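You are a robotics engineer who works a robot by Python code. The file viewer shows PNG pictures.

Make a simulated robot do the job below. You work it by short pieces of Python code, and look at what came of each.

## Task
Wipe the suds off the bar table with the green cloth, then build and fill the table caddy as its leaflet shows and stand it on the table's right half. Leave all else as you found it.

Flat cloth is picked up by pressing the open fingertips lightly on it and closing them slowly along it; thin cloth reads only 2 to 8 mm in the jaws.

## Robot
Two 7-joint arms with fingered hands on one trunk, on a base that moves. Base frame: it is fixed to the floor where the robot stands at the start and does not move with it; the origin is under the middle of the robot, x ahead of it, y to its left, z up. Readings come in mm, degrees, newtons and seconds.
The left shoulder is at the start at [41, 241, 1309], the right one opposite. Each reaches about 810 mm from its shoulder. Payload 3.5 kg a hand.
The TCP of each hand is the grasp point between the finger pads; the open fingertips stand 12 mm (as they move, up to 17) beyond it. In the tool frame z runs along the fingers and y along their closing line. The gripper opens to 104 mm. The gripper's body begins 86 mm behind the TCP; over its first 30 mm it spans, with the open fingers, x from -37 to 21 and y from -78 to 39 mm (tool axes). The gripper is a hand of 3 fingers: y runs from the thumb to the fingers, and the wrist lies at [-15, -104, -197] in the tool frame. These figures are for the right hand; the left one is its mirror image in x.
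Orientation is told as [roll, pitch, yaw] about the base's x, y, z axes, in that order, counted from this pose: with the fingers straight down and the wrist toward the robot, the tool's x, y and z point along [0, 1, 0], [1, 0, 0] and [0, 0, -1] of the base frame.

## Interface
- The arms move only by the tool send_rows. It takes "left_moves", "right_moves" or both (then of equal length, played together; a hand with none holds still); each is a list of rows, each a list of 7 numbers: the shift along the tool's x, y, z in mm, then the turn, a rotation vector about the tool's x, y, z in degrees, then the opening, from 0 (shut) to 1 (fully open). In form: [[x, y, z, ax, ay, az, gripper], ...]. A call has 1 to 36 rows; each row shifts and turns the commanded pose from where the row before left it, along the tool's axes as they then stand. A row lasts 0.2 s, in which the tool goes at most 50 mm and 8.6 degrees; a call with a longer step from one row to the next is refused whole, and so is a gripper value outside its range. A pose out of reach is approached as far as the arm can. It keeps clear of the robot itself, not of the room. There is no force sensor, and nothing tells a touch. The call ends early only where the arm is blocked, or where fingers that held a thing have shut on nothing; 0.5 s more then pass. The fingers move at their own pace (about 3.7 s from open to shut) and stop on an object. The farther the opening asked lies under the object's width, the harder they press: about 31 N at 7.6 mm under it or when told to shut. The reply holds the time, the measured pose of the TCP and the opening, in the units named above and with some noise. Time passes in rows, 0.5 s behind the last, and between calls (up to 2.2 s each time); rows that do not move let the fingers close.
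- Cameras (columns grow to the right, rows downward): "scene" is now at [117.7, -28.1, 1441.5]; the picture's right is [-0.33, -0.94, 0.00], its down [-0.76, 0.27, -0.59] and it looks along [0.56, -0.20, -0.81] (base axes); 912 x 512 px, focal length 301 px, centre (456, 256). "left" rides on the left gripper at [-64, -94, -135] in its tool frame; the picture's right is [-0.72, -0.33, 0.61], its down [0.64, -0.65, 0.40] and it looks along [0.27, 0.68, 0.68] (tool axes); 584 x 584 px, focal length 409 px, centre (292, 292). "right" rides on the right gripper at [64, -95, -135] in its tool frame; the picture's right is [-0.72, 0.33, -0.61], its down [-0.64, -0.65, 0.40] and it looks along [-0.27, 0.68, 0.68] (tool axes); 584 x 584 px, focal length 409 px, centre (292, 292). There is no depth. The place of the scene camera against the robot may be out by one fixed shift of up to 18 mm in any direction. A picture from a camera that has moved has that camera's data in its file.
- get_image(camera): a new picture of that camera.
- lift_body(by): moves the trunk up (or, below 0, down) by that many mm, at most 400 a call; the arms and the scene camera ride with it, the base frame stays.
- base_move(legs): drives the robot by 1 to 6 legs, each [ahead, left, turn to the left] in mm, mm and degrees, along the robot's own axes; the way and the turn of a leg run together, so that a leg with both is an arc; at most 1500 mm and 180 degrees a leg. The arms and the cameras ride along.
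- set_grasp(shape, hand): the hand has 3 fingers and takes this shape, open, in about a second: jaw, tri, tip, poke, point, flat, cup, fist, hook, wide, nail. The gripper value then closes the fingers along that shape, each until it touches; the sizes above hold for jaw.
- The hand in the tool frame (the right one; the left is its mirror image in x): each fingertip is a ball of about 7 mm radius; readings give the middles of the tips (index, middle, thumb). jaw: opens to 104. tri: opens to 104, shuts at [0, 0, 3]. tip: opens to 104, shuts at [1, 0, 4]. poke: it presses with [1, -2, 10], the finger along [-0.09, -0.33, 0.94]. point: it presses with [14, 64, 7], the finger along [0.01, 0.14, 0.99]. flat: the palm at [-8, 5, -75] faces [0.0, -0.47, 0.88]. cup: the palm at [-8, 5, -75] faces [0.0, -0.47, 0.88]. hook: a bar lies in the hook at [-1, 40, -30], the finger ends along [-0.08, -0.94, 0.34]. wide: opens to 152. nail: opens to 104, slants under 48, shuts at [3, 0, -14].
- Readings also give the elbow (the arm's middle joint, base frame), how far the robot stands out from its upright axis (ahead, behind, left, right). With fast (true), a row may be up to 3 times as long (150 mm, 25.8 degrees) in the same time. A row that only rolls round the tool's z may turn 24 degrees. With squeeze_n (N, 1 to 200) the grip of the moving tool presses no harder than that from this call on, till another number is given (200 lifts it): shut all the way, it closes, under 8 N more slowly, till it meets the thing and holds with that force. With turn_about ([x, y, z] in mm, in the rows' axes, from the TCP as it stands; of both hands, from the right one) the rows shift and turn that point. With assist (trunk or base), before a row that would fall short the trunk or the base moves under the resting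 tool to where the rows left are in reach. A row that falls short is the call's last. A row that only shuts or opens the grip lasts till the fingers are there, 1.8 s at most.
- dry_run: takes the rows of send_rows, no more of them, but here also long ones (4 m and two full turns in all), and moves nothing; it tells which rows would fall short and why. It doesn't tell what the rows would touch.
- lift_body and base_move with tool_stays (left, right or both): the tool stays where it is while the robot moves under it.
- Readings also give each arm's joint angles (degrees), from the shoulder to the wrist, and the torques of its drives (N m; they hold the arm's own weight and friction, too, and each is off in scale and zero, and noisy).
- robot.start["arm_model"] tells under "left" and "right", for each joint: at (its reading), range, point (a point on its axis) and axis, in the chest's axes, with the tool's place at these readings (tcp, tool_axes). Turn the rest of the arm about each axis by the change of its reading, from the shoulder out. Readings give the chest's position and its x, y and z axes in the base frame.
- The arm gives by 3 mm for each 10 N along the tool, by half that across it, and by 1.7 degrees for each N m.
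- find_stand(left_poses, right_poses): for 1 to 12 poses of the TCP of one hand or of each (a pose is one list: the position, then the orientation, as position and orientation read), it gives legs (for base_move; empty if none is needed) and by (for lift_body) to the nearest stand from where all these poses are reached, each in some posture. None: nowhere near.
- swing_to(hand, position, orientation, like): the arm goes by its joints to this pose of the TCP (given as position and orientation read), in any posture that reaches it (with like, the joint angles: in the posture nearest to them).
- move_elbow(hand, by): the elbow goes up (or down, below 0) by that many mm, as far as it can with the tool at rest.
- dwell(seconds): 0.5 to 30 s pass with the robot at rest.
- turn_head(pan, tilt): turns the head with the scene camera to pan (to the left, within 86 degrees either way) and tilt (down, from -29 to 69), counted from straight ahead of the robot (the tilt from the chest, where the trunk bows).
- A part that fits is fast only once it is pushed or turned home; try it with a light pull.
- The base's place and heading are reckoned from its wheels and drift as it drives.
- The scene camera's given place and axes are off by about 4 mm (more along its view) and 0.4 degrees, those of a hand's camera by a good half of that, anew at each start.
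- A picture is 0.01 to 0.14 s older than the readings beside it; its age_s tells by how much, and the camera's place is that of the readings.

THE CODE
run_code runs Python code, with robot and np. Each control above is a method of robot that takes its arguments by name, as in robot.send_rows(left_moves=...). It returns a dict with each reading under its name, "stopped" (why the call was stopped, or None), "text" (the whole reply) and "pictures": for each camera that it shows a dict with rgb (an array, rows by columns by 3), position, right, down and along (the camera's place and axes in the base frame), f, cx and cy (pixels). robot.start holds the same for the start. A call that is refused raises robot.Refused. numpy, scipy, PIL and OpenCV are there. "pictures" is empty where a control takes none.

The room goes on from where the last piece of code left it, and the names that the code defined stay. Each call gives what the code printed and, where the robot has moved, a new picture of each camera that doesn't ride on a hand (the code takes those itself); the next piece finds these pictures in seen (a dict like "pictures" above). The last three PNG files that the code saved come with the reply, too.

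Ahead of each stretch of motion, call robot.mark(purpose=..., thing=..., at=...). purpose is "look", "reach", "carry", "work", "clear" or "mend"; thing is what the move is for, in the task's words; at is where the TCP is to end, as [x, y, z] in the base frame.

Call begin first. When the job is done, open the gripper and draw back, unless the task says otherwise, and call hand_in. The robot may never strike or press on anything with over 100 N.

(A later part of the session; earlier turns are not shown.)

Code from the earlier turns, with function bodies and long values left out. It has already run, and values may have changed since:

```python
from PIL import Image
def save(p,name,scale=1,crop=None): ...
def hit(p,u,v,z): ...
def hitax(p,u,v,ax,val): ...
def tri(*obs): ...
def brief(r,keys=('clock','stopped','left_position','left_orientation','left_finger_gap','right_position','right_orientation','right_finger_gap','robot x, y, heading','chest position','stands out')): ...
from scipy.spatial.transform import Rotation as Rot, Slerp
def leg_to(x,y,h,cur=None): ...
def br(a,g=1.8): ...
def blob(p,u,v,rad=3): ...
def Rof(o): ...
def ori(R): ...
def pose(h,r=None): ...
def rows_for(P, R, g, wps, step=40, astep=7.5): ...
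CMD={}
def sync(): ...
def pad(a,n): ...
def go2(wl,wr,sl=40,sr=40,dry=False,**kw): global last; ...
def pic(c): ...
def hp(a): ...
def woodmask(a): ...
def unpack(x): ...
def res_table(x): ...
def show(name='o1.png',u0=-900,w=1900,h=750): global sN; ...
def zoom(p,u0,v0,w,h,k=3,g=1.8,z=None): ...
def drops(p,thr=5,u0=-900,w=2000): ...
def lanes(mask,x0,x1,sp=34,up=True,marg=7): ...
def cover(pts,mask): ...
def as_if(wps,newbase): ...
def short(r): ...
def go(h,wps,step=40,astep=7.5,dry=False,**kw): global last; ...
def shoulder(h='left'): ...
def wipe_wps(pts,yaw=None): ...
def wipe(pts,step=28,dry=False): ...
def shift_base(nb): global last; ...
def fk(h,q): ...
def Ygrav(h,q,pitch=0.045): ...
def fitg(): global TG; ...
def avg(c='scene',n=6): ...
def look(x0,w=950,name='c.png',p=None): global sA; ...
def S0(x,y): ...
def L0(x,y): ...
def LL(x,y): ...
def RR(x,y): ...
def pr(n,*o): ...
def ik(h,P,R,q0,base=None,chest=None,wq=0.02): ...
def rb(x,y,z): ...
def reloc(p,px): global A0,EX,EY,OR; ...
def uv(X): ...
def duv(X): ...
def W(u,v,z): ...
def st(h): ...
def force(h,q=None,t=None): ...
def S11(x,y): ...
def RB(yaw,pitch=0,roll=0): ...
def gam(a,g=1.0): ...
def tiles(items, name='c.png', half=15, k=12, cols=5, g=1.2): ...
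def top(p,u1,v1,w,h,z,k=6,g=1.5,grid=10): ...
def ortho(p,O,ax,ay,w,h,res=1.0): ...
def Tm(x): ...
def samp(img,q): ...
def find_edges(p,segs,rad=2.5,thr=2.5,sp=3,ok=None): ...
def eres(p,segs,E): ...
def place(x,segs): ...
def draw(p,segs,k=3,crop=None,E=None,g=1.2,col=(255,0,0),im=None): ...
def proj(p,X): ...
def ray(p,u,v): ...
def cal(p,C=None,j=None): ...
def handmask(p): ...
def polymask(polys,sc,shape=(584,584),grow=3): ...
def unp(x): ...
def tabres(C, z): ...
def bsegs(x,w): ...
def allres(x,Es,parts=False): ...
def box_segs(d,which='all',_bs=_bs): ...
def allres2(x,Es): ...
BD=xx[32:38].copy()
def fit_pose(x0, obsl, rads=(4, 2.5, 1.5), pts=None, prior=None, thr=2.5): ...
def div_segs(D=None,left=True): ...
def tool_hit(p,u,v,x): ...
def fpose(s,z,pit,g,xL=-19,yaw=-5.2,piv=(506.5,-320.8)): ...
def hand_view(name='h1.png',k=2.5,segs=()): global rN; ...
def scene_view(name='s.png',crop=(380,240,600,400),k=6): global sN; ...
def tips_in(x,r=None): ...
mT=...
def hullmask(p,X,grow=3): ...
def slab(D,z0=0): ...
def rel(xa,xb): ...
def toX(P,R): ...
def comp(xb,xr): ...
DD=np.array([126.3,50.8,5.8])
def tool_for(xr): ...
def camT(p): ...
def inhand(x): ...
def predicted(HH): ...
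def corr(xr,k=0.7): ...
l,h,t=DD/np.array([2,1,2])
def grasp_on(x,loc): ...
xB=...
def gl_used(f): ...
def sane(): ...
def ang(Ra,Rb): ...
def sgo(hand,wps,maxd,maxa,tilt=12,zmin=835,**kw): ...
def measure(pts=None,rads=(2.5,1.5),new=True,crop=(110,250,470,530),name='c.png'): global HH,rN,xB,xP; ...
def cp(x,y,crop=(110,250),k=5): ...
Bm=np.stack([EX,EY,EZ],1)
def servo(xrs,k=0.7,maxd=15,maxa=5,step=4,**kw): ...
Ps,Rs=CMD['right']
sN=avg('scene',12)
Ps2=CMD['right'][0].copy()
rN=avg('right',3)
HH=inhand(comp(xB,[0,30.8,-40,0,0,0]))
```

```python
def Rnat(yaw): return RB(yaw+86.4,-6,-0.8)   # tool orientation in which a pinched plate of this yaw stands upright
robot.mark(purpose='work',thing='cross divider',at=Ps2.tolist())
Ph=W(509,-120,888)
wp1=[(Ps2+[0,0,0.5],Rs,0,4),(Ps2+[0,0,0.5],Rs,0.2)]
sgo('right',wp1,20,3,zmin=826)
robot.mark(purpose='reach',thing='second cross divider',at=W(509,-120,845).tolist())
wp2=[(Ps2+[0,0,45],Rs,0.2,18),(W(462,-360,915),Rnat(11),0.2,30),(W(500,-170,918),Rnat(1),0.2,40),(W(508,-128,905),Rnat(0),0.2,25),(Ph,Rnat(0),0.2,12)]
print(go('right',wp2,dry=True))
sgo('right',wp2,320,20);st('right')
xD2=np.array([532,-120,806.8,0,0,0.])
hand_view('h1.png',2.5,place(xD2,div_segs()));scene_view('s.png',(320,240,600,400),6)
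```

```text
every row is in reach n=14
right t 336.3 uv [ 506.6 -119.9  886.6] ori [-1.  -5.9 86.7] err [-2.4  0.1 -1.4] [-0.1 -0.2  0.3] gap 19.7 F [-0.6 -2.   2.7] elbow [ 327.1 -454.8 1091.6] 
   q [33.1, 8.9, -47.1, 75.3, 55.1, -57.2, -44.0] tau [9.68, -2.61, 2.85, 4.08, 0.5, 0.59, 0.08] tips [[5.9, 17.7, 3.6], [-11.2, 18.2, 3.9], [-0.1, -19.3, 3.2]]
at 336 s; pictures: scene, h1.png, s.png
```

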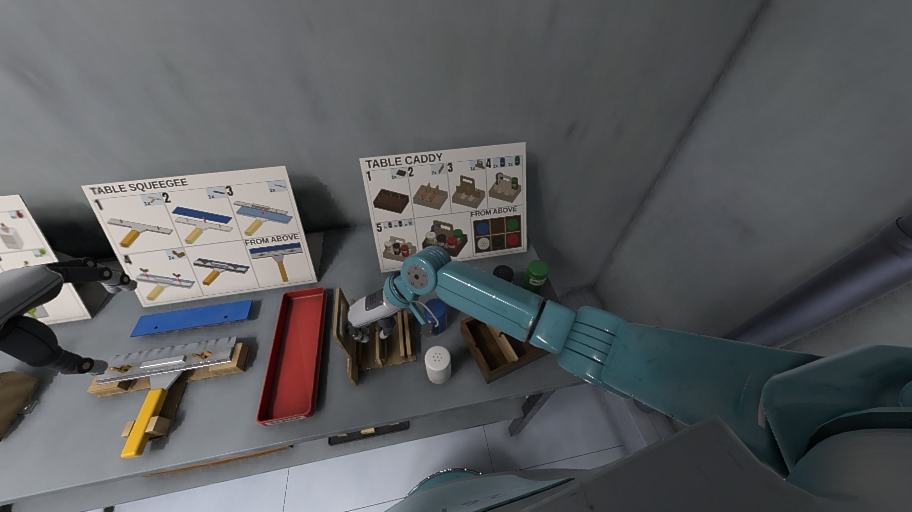

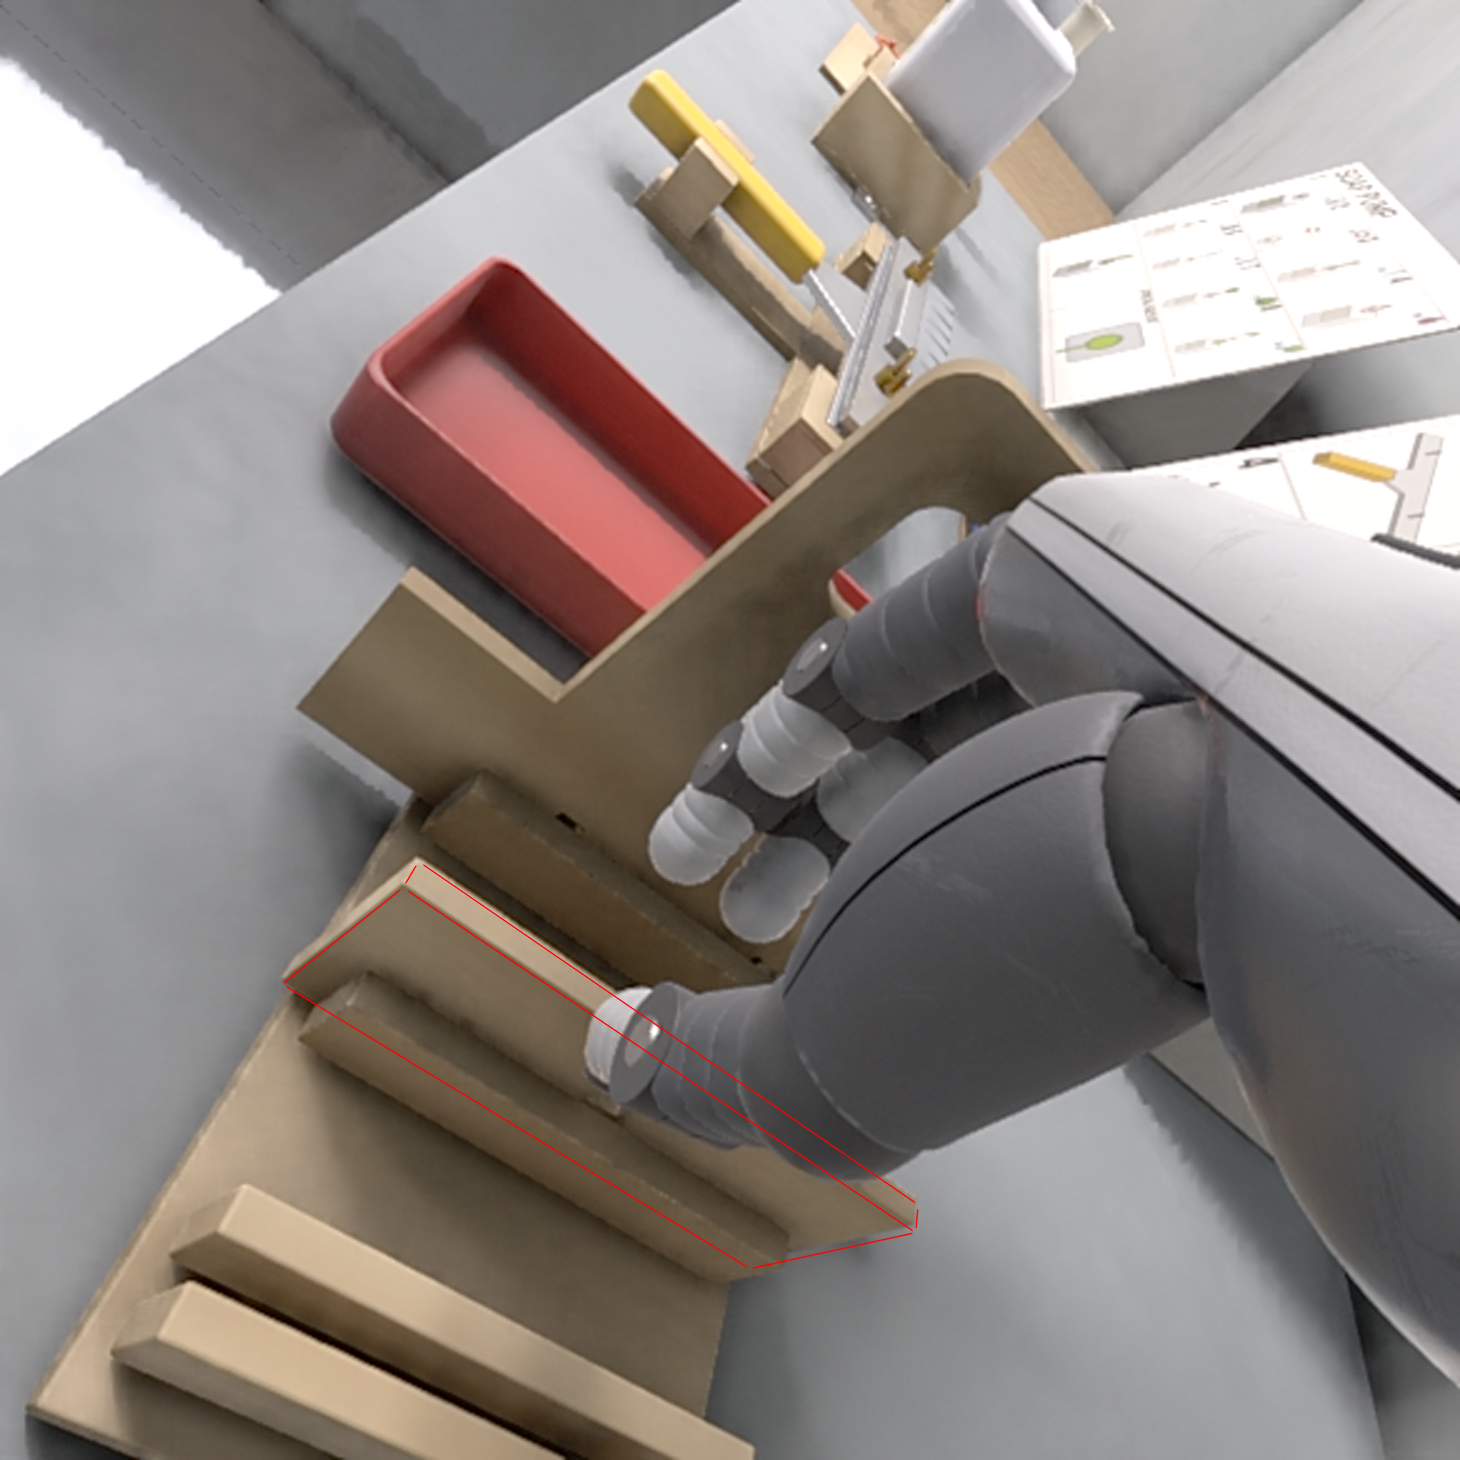

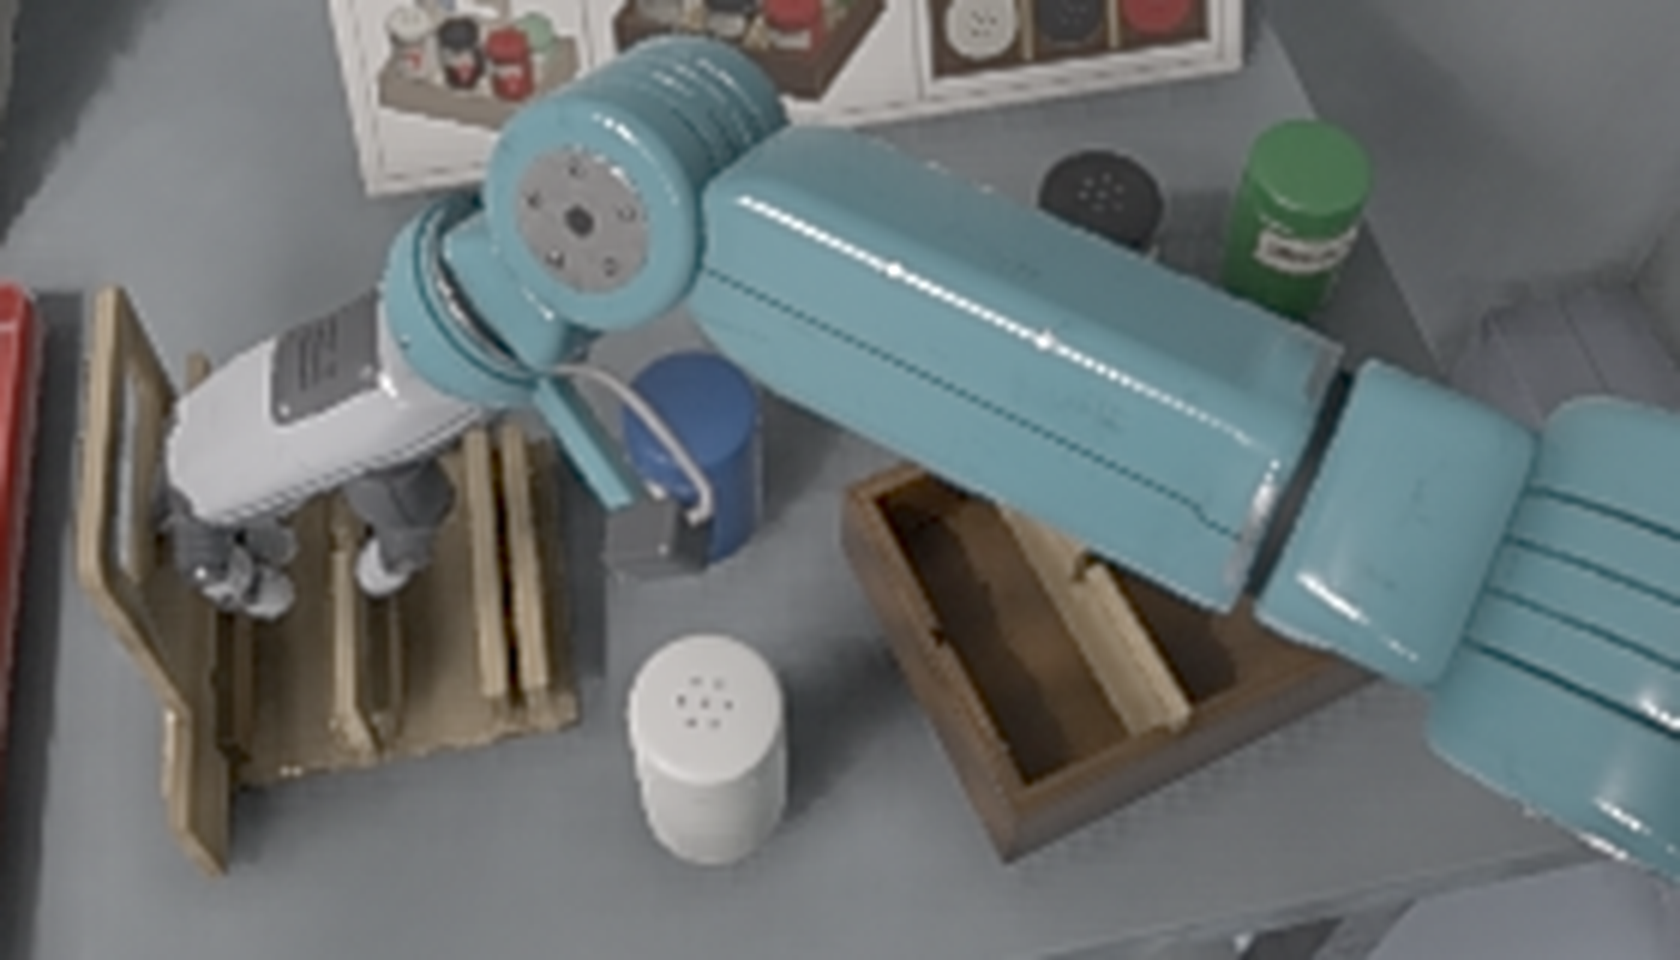

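```python
rH1,sH1=rN,sN
others=[[0,30.8,-41,0,0,0]]
mO=polymask([[(580,1050),(620,985),(780,980),(720,930),(645,860),(800,630),(1000,510),(1080,470),(1460,520),(1460,1390),(1200,1020),(880,1185),(770,1160),(600,1100)]],2.5)
sg_=div_segs();sg_.pop(1);sg_[2]=[(l,-t,20),(l,-t,h-1)]
xD2,E_=fit_pose(xD2,[(rN,sg_,mO)],(3,2,1.2),prior=[4,4,1,1.5,.2,1.5])
assert abs(xD2[0]-532)<4 and abs(xD2[1]+120)<4 and abs(xD2[5])<2
Pp_,Rp_=Tm(xD2);Pg=Pp_+Rp_@[-21.5,0.5,38.5];Rg=Rnat(xD2[5]);print(uv(Pg))
sgo('right',[(Pg+[0,0,12],Rg,0.2,16),(Pg,Rg,0.17,7),(Pg,Rg,0.0)],50,4,squeeze_n=12);st('right')
hand_view('h1.png',2.5,place(xD2,div_segs()));rH2=rN
```

```text
fit [531.59, -118.9, 806.67, 0.03, 0.07, 0.27] n [56] med 0.11 sd [0.22, 0.43, 0.31, 0.38, 0.16, 0.14]
[ 510.1 -118.5  845.2]
right t 339.0 uv [ 509.3 -118.3  844.3] ori [-1.  -5.7 86.5] err [-0.8  0.3 -0.9] [-0.3 -0.2 -0.2] gap 1.3 F [-1.  -5.2  4.7] elbow [ 322.  -433.9 1092.6] 
   q [32.8, 5.9, -47.4, 64.5, 57.6, -51.6, -51.9] tau [9.55, -4.32, 1.98, 4.12, 0.73, 0.79, 0.1] tips [[6.3, 4.0, 4.3], [-10.0, 6.3, 3.4], [-0.5, -12.0, 3.2]]
at 339 s; pictures: scene, h1.png
```

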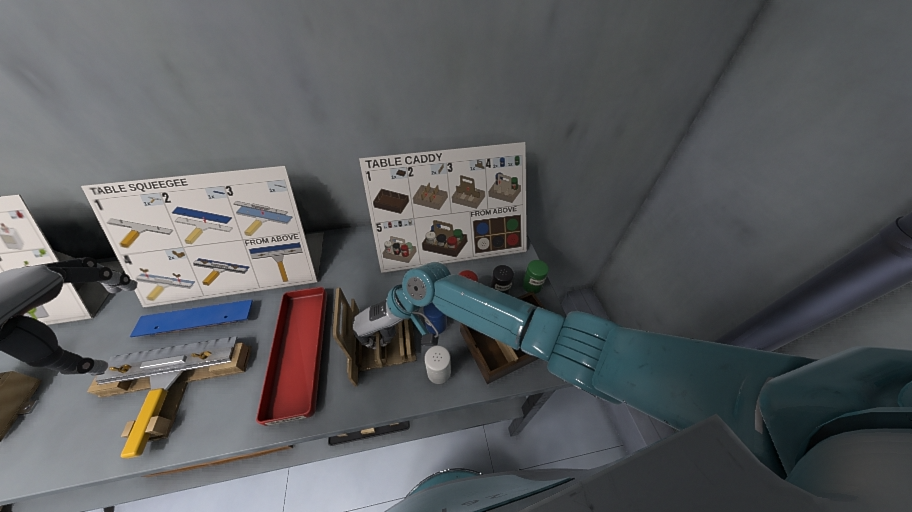

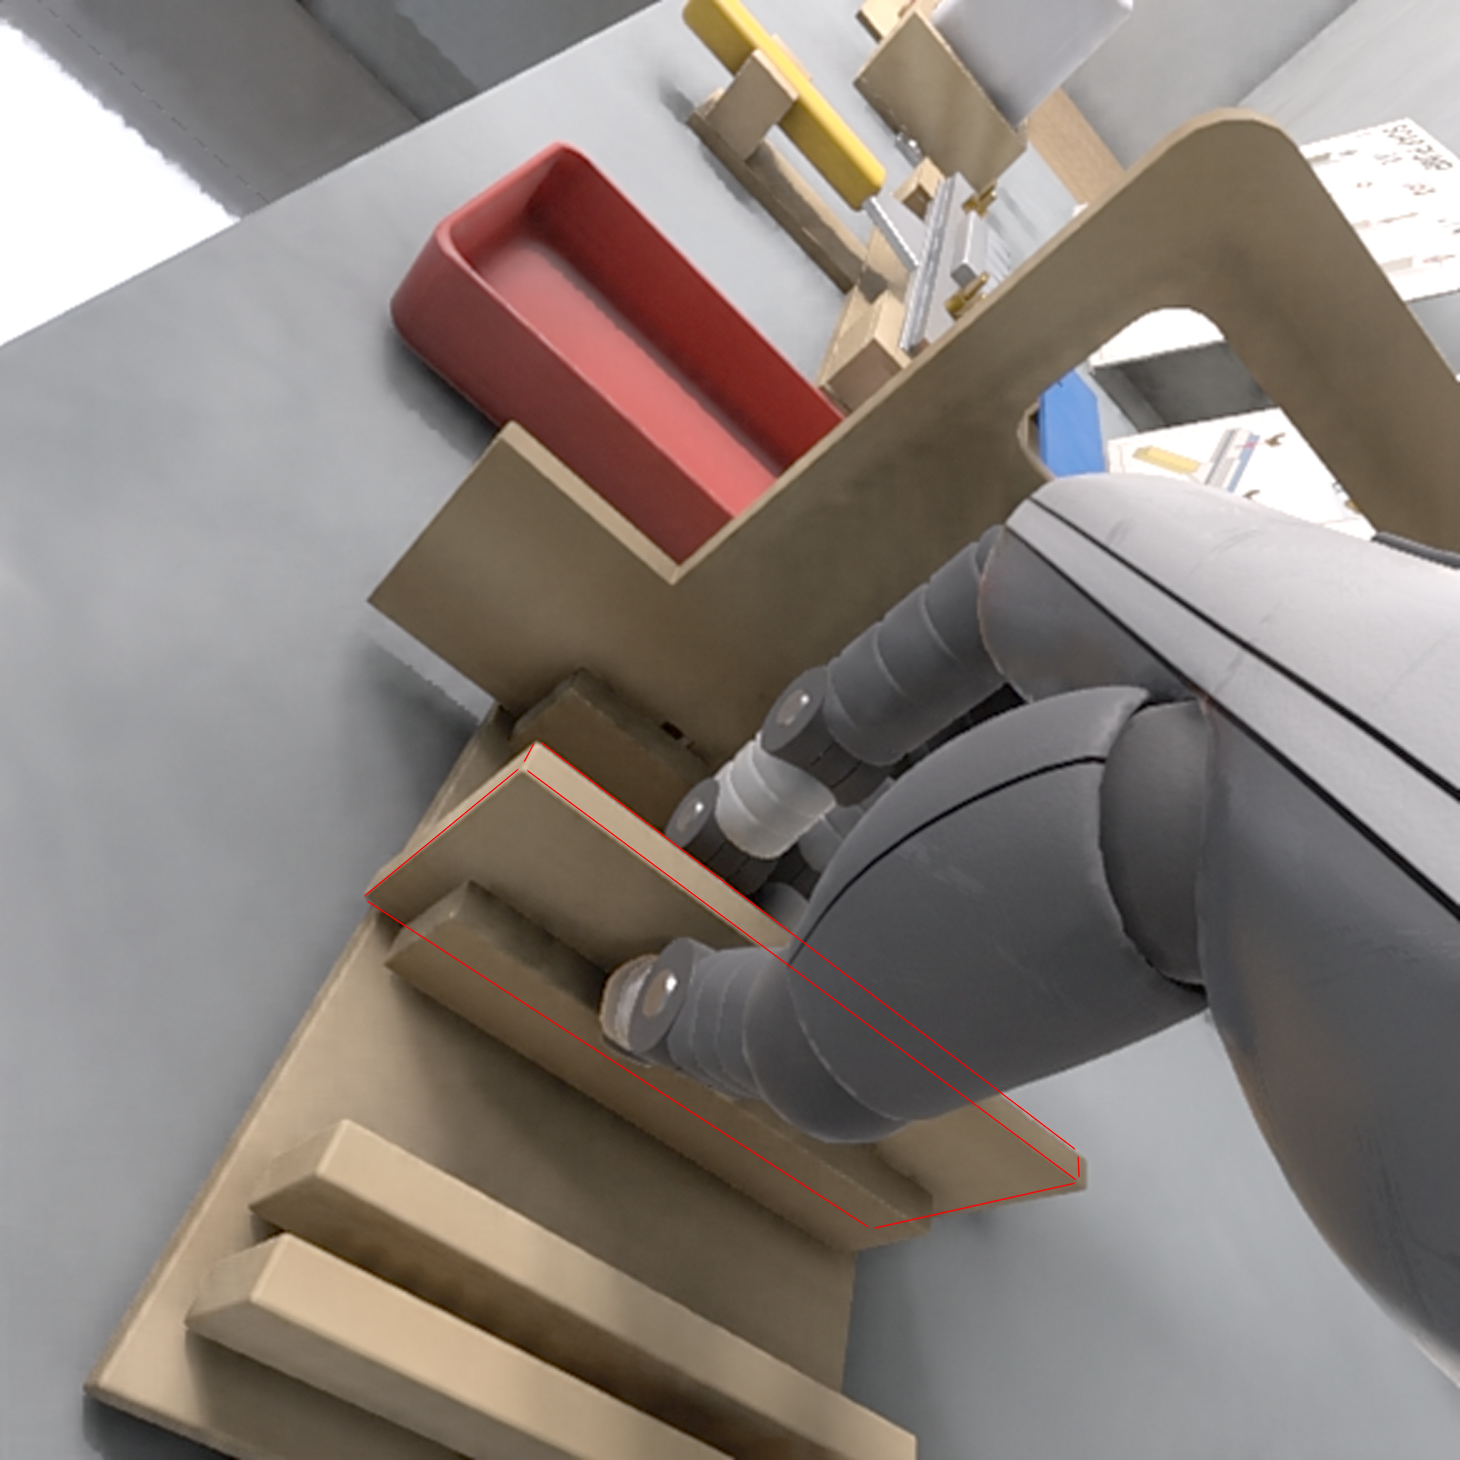

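```python
HH=inhand(xD2);xP=xD2.copy()
Pt,Rt=corr([0,-30.8,-41,0,0,0],0)
robot.mark(purpose='carry',thing='second cross divider',at=Pt.tolist())
sgo('right',[(Pg+Bm@[0,-2,4],Rg,0,5),(Pg+Bm@[0,-2.5,30],Rg,0,9),(Pg+Bm@[0,-15,88],Rg,0,20)],95,3,squeeze_n=12);st('right')
rN=avg('right',3);rH3=rN
xP,E_=fit_pose(predicted(HH),[(rN,div_segs(),mT)],(6,4,2.5,1.2),prior=[4,4,4,5,3,3]);tips_in(xP)
Image.fromarray(draw(cal(rN),place(xP,div_segs()),2.5)).save('c.png')
```

```text
right t 340.8 uv [ 508.  -132.8  931.6] ori [-0.9 -5.9 86.6] err [-2.1  0.7 -1.6] [-0.1 -0.1 -0.1] gap 1.4 F [-0.2 -0.8  1.3] elbow [ 331.2 -471.9 1098.5] 
   q [34.2, 12.5, -45.8, 85.1, 54.9, -63.4, -37.9] tau [10.32, -1.98, 3.43, 3.65, 0.53, 0.52, 0.08] tips [[6.3, 4.0, 4.3], [-10.0, 6.3, 3.4], [0.2, -11.2, 3.3]]
fit [528.59, -133.68, 895.76, 1.9, 1.07, 0.89] n [98] med 0.09 sd [0.12, 0.12, 0.17, 0.08, 0.09, 0.08]
   tips in plate frame [[-27.0, 7.1, 31.2], [-10.7, 8.1, 32.8], [-22.1, -8.6, 31.3]]
at 341 s; pictures: scene, c.png
```

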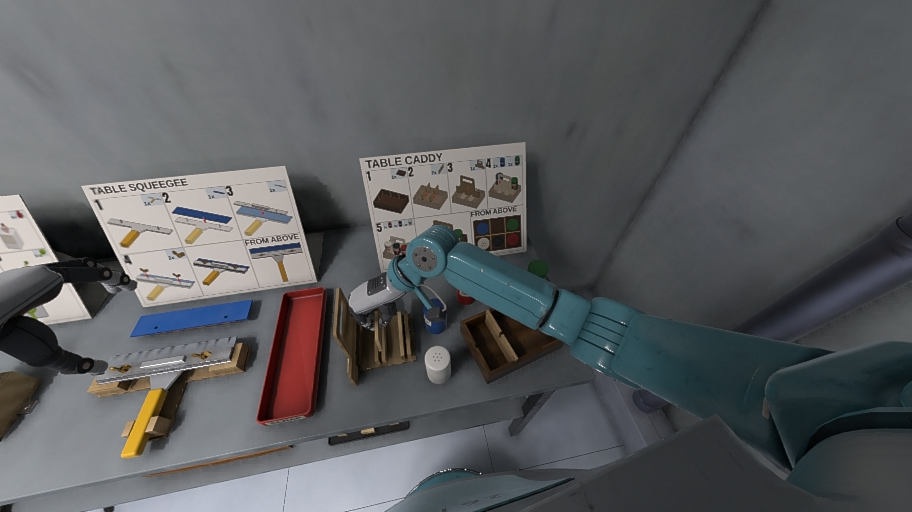

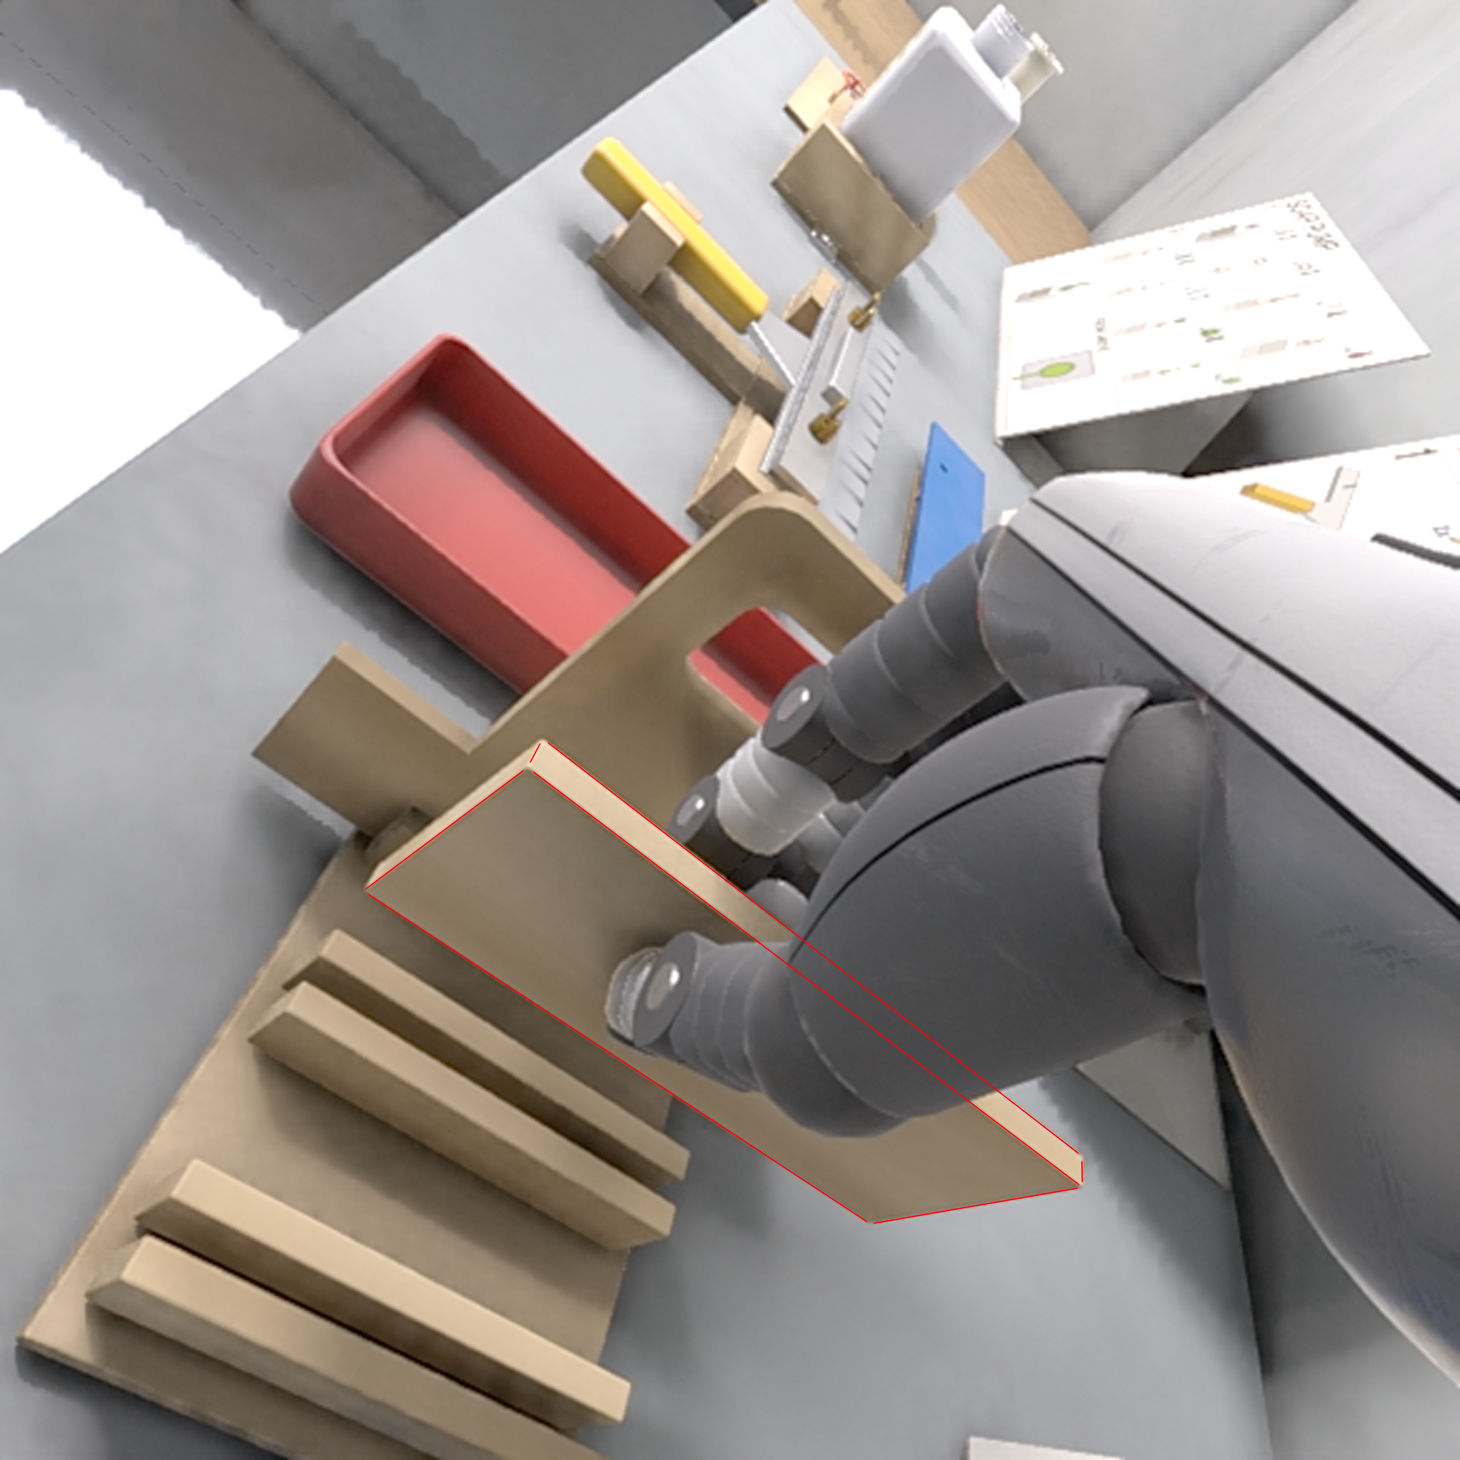

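```python
HH=inhand(xP)
mT=mT&polymask([[(600,1000),(620,955),(690,930),(800,940),(880,1135),(760,1110),(620,1050)]],2.5)
x1=rel(np.array([522,-165,899,0,1,2.]),xB);x2=rel(np.array([500,-320,899,0,1,10.]),xB)
servo([[*x1,16],[*x2,30],[-1,15,30,0,2,0,28],[-1.2,-26,16,0,2,0,20],[-1.2,-30.8,7,0,2,0,6]],k=0,maxd=340,maxa=18,squeeze_n=12)
r_=measure(rads=(4,2.5,1.5))
```

```text
right t 344.6 uv [ 471.1 -449.6  892.9] ori [  0.1  -4.1 100.2] err [-1.2 -0.2 -1.6] [-0.1  0.1  0.2] gap 0.9 F [0.  0.1 1. ] elbow [ 256.5 -667.4 1150.3] 
   q [14.8, 51.0, -28.5, 89.9, 93.0, -71.3, -83.8] tau [6.88, 7.14, 4.12, 2.43, 0.6, -0.08, 0.06] tips [[6.1, 5.8, 3.8], [-9.9, 7.3, 4.1], [0.2, -11.2, 3.3]]
fit [491.35, -446.19, 856.41, -0.7, 3.28, 15.32] n [123] med 0.11 sd [0.08, 0.12, 0.18, 0.09, 0.08, 0.07]
fit [484.69, -416.01, 848.74, -0.01, -0.0, 14.39] n [223] med 0.15 sd [0.04, 0.05, 0.08, 0.04, 0.05, 0.02]
plate change vs prediction [-0.5, -0.4, -0.1, -0.9, 0.9, 0.8] box change [1.0, 0.3, -1.2, -0.2, 0.0, 0.2]
rel [-1.05, -30.88, 7.66, -0.69, 3.28, 0.93]
   tips in plate frame [[-27.8, 8.3, 31.7], [-11.7, 8.3, 32.4], [-23.4, -9.2, 31.0]]
at 345 s; pictures: scene, c.png
```

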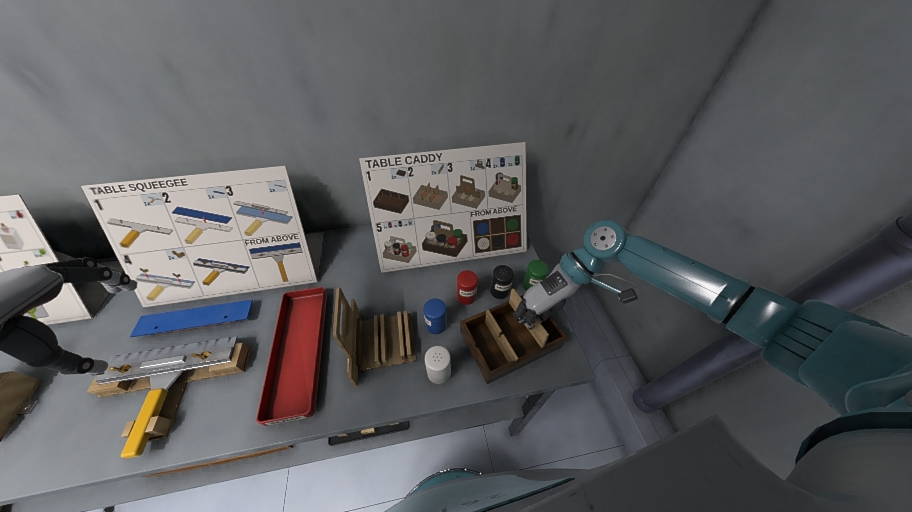

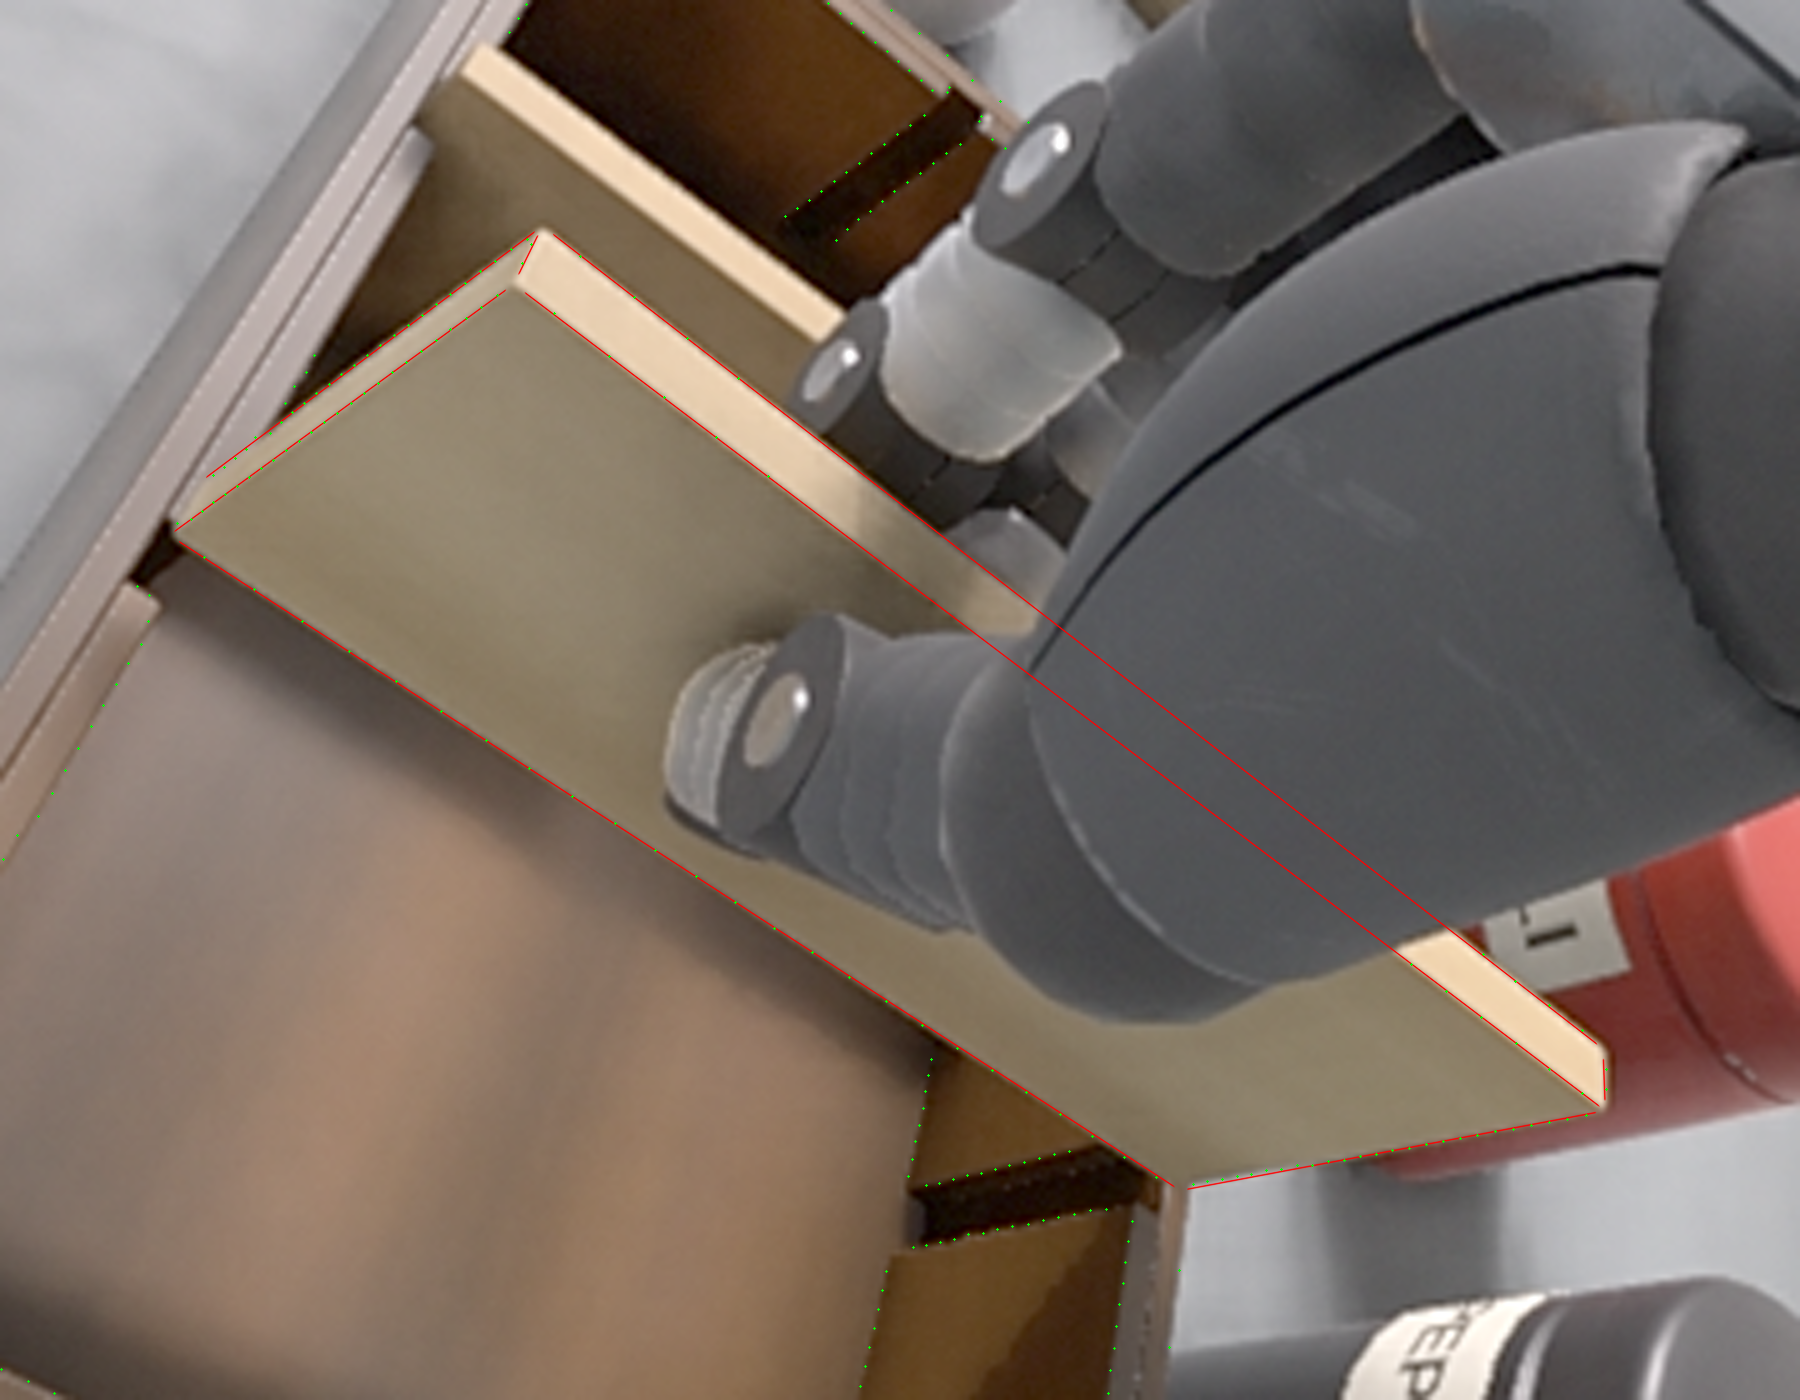

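```python
servo([[-1.2,-30.8,3.2,0,2,0,2.5],[-0.9,-30.8,-0.3,0,2,0,2],[0.7,-30.8,-1.0,0,1.8,0,1],[0.3,-30.9,-8,0,0,0,2.5]],k=0,maxd=20);r_=measure()
```

```text
right t 346.9 uv [ 471.5 -449.4  878.4] ori [-2.9 -5.  99.4] err [-0.2  0.4  0.7] [-0.3  0.3  0.1] gap 0.8 F [-0.1  0.5  2.2] elbow [ 246.7 -665.3 1143.8] 
   q [11.5, 50.5, -27.3, 89.5, 93.0, -67.0, -87.5] tau [5.06, 7.91, 4.15, 2.62, 0.43, -0.01, 0.03] tips [[6.1, 5.8, 3.8], [-9.9, 7.3, 4.1], [0.2, -11.2, 3.3]]
fit [491.3, -447.58, 844.9, 0.31, 1.61, 15.14] n [58] med 0.47 sd [0.21, 0.3, 0.39, 0.2, 0.16, 0.15]
fit [484.47, -417.24, 849.3, -0.26, 0.16, 14.24] n [221] med 0.24 sd [0.04, 0.06, 0.09, 0.05, 0.06, 0.02]
plate change vs prediction [-1.3, -1.9, 2.2, 0.5, 1.5, 0.9] box change [-0.2, -1.2, 0.6, -0.3, 0.2, -0.1]
rel [-0.83, -31.06, -4.55, 0.57, 1.45, 0.91]
   tips in plate frame [[-25.7, 10.3, 29.2], [-9.6, 10.2, 30.2], [-21.5, -7.2, 28.7]]
at 347 s; pictures: scene, c.png
```

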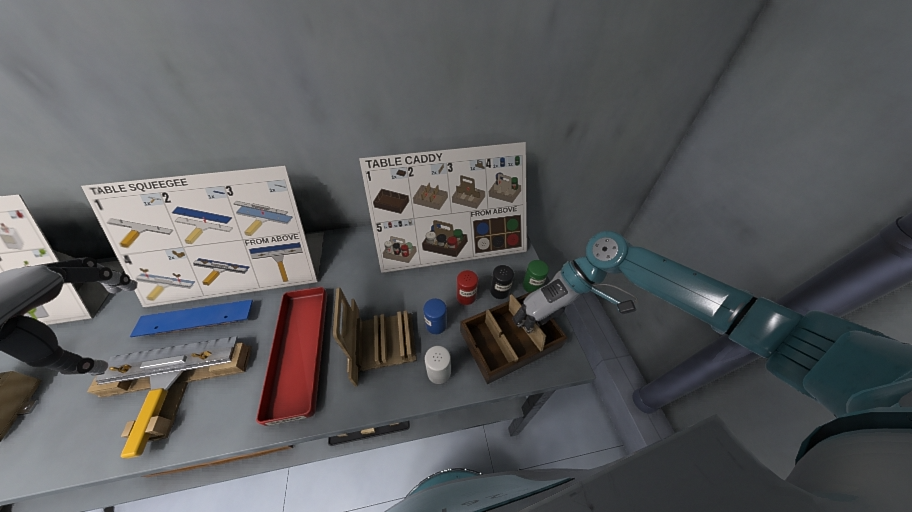

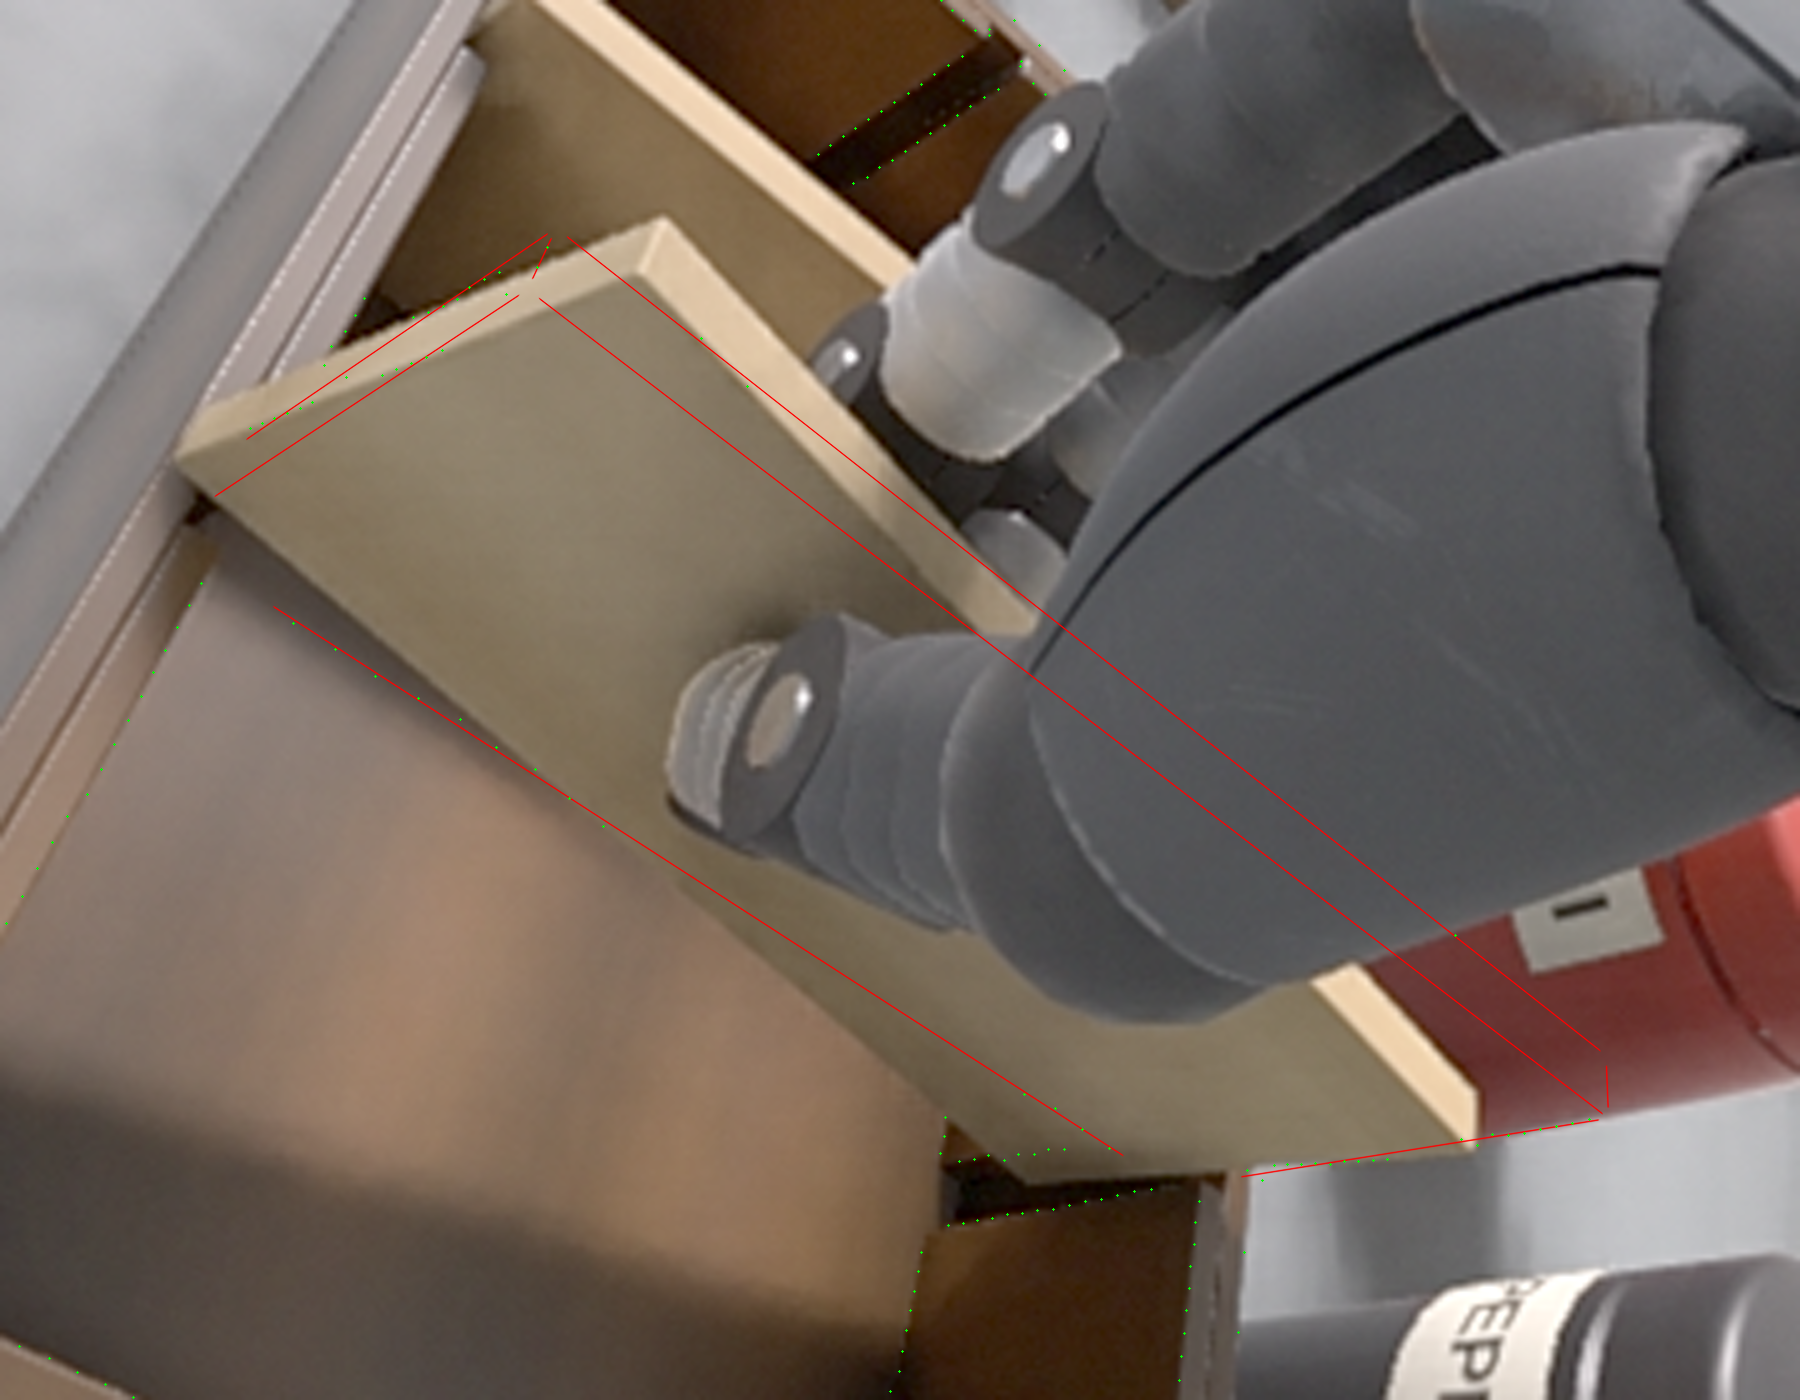

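```python
ptsP=[((-l,-t,0),cp(176,459)),((-l,-t,h),cp(641,276)),((-l,t,h),cp(666,215)),((l,-t,h),cp(1475,1147)),((l,t,h),cp(1477,1093)),((l,-t,0),cp(1028,1182))]
xP,Ep=fit_pose(xP,[(rN,div_segs()+[[(-l,t,1),(-l,t,h-1)]],mT)],(2,1.2),pts=[(rN,X,q) for X,q in ptsP],prior=[20,20,20,10,20,10])
m=mT&hullmask(rN,place(xP,slab(DD)))&hullmask(rN,place(comp(xB,others[0]),slab(DD)))
xB,Eb=fit_pose(np.r_[xB[:2],849.5,0,0,xB[5]],[(rN,box_segs(BD),m)],(4,2.5,1.5),prior=[3,3,1,.15,.15,1])
HH=inhand(xP);r_=rel(xP,xB);print(r_.round(2).tolist());tips_in(xP)
def corners(r,D=None):
    l,h,t=(DD if D is None else np.array(D))/np.array([2,1,2]);Rr=Rot.from_euler('xyz',r[3:6],degrees=True).as_matrix()
    return [(np.array(r[:3])+Rr@q).round(2).tolist() for q in ([-l,0,0],[l,0,0],[-l,0,h],[l,0,h])]
print(corners(r_))
Image.fromarray(draw(cal(rN),place(xP,div_segs()),5,(110,250,470,530),np.vstack([Ep[0],Eb[0]]),1.5)).save('c.png')
```

```text
fit [486.75, -447.33, 839.67, -0.47, 10.95, 13.87] n [120] med 0.13 sd [0.09, 0.14, 0.18, 0.1, 0.07, 0.07]
fit [484.34, -417.56, 849.67, -0.48, 0.38, 14.19] n [227] med 0.36 sd [0.04, 0.06, 0.09, 0.05, 0.07, 0.03]
[-4.89, -29.36, -10.28, 0.02, 10.57, -0.22]
   tips in plate frame [[-27.0, 8.0, 30.6], [-11.3, 8.2, 34.3], [-22.4, -9.4, 30.7]]
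[[-66.97, -29.12, 1.3], [57.19, -29.6, -21.86], [-57.66, -29.17, 51.24], [66.5, -29.66, 28.08]]
at 347 s; pictures: c.png
```

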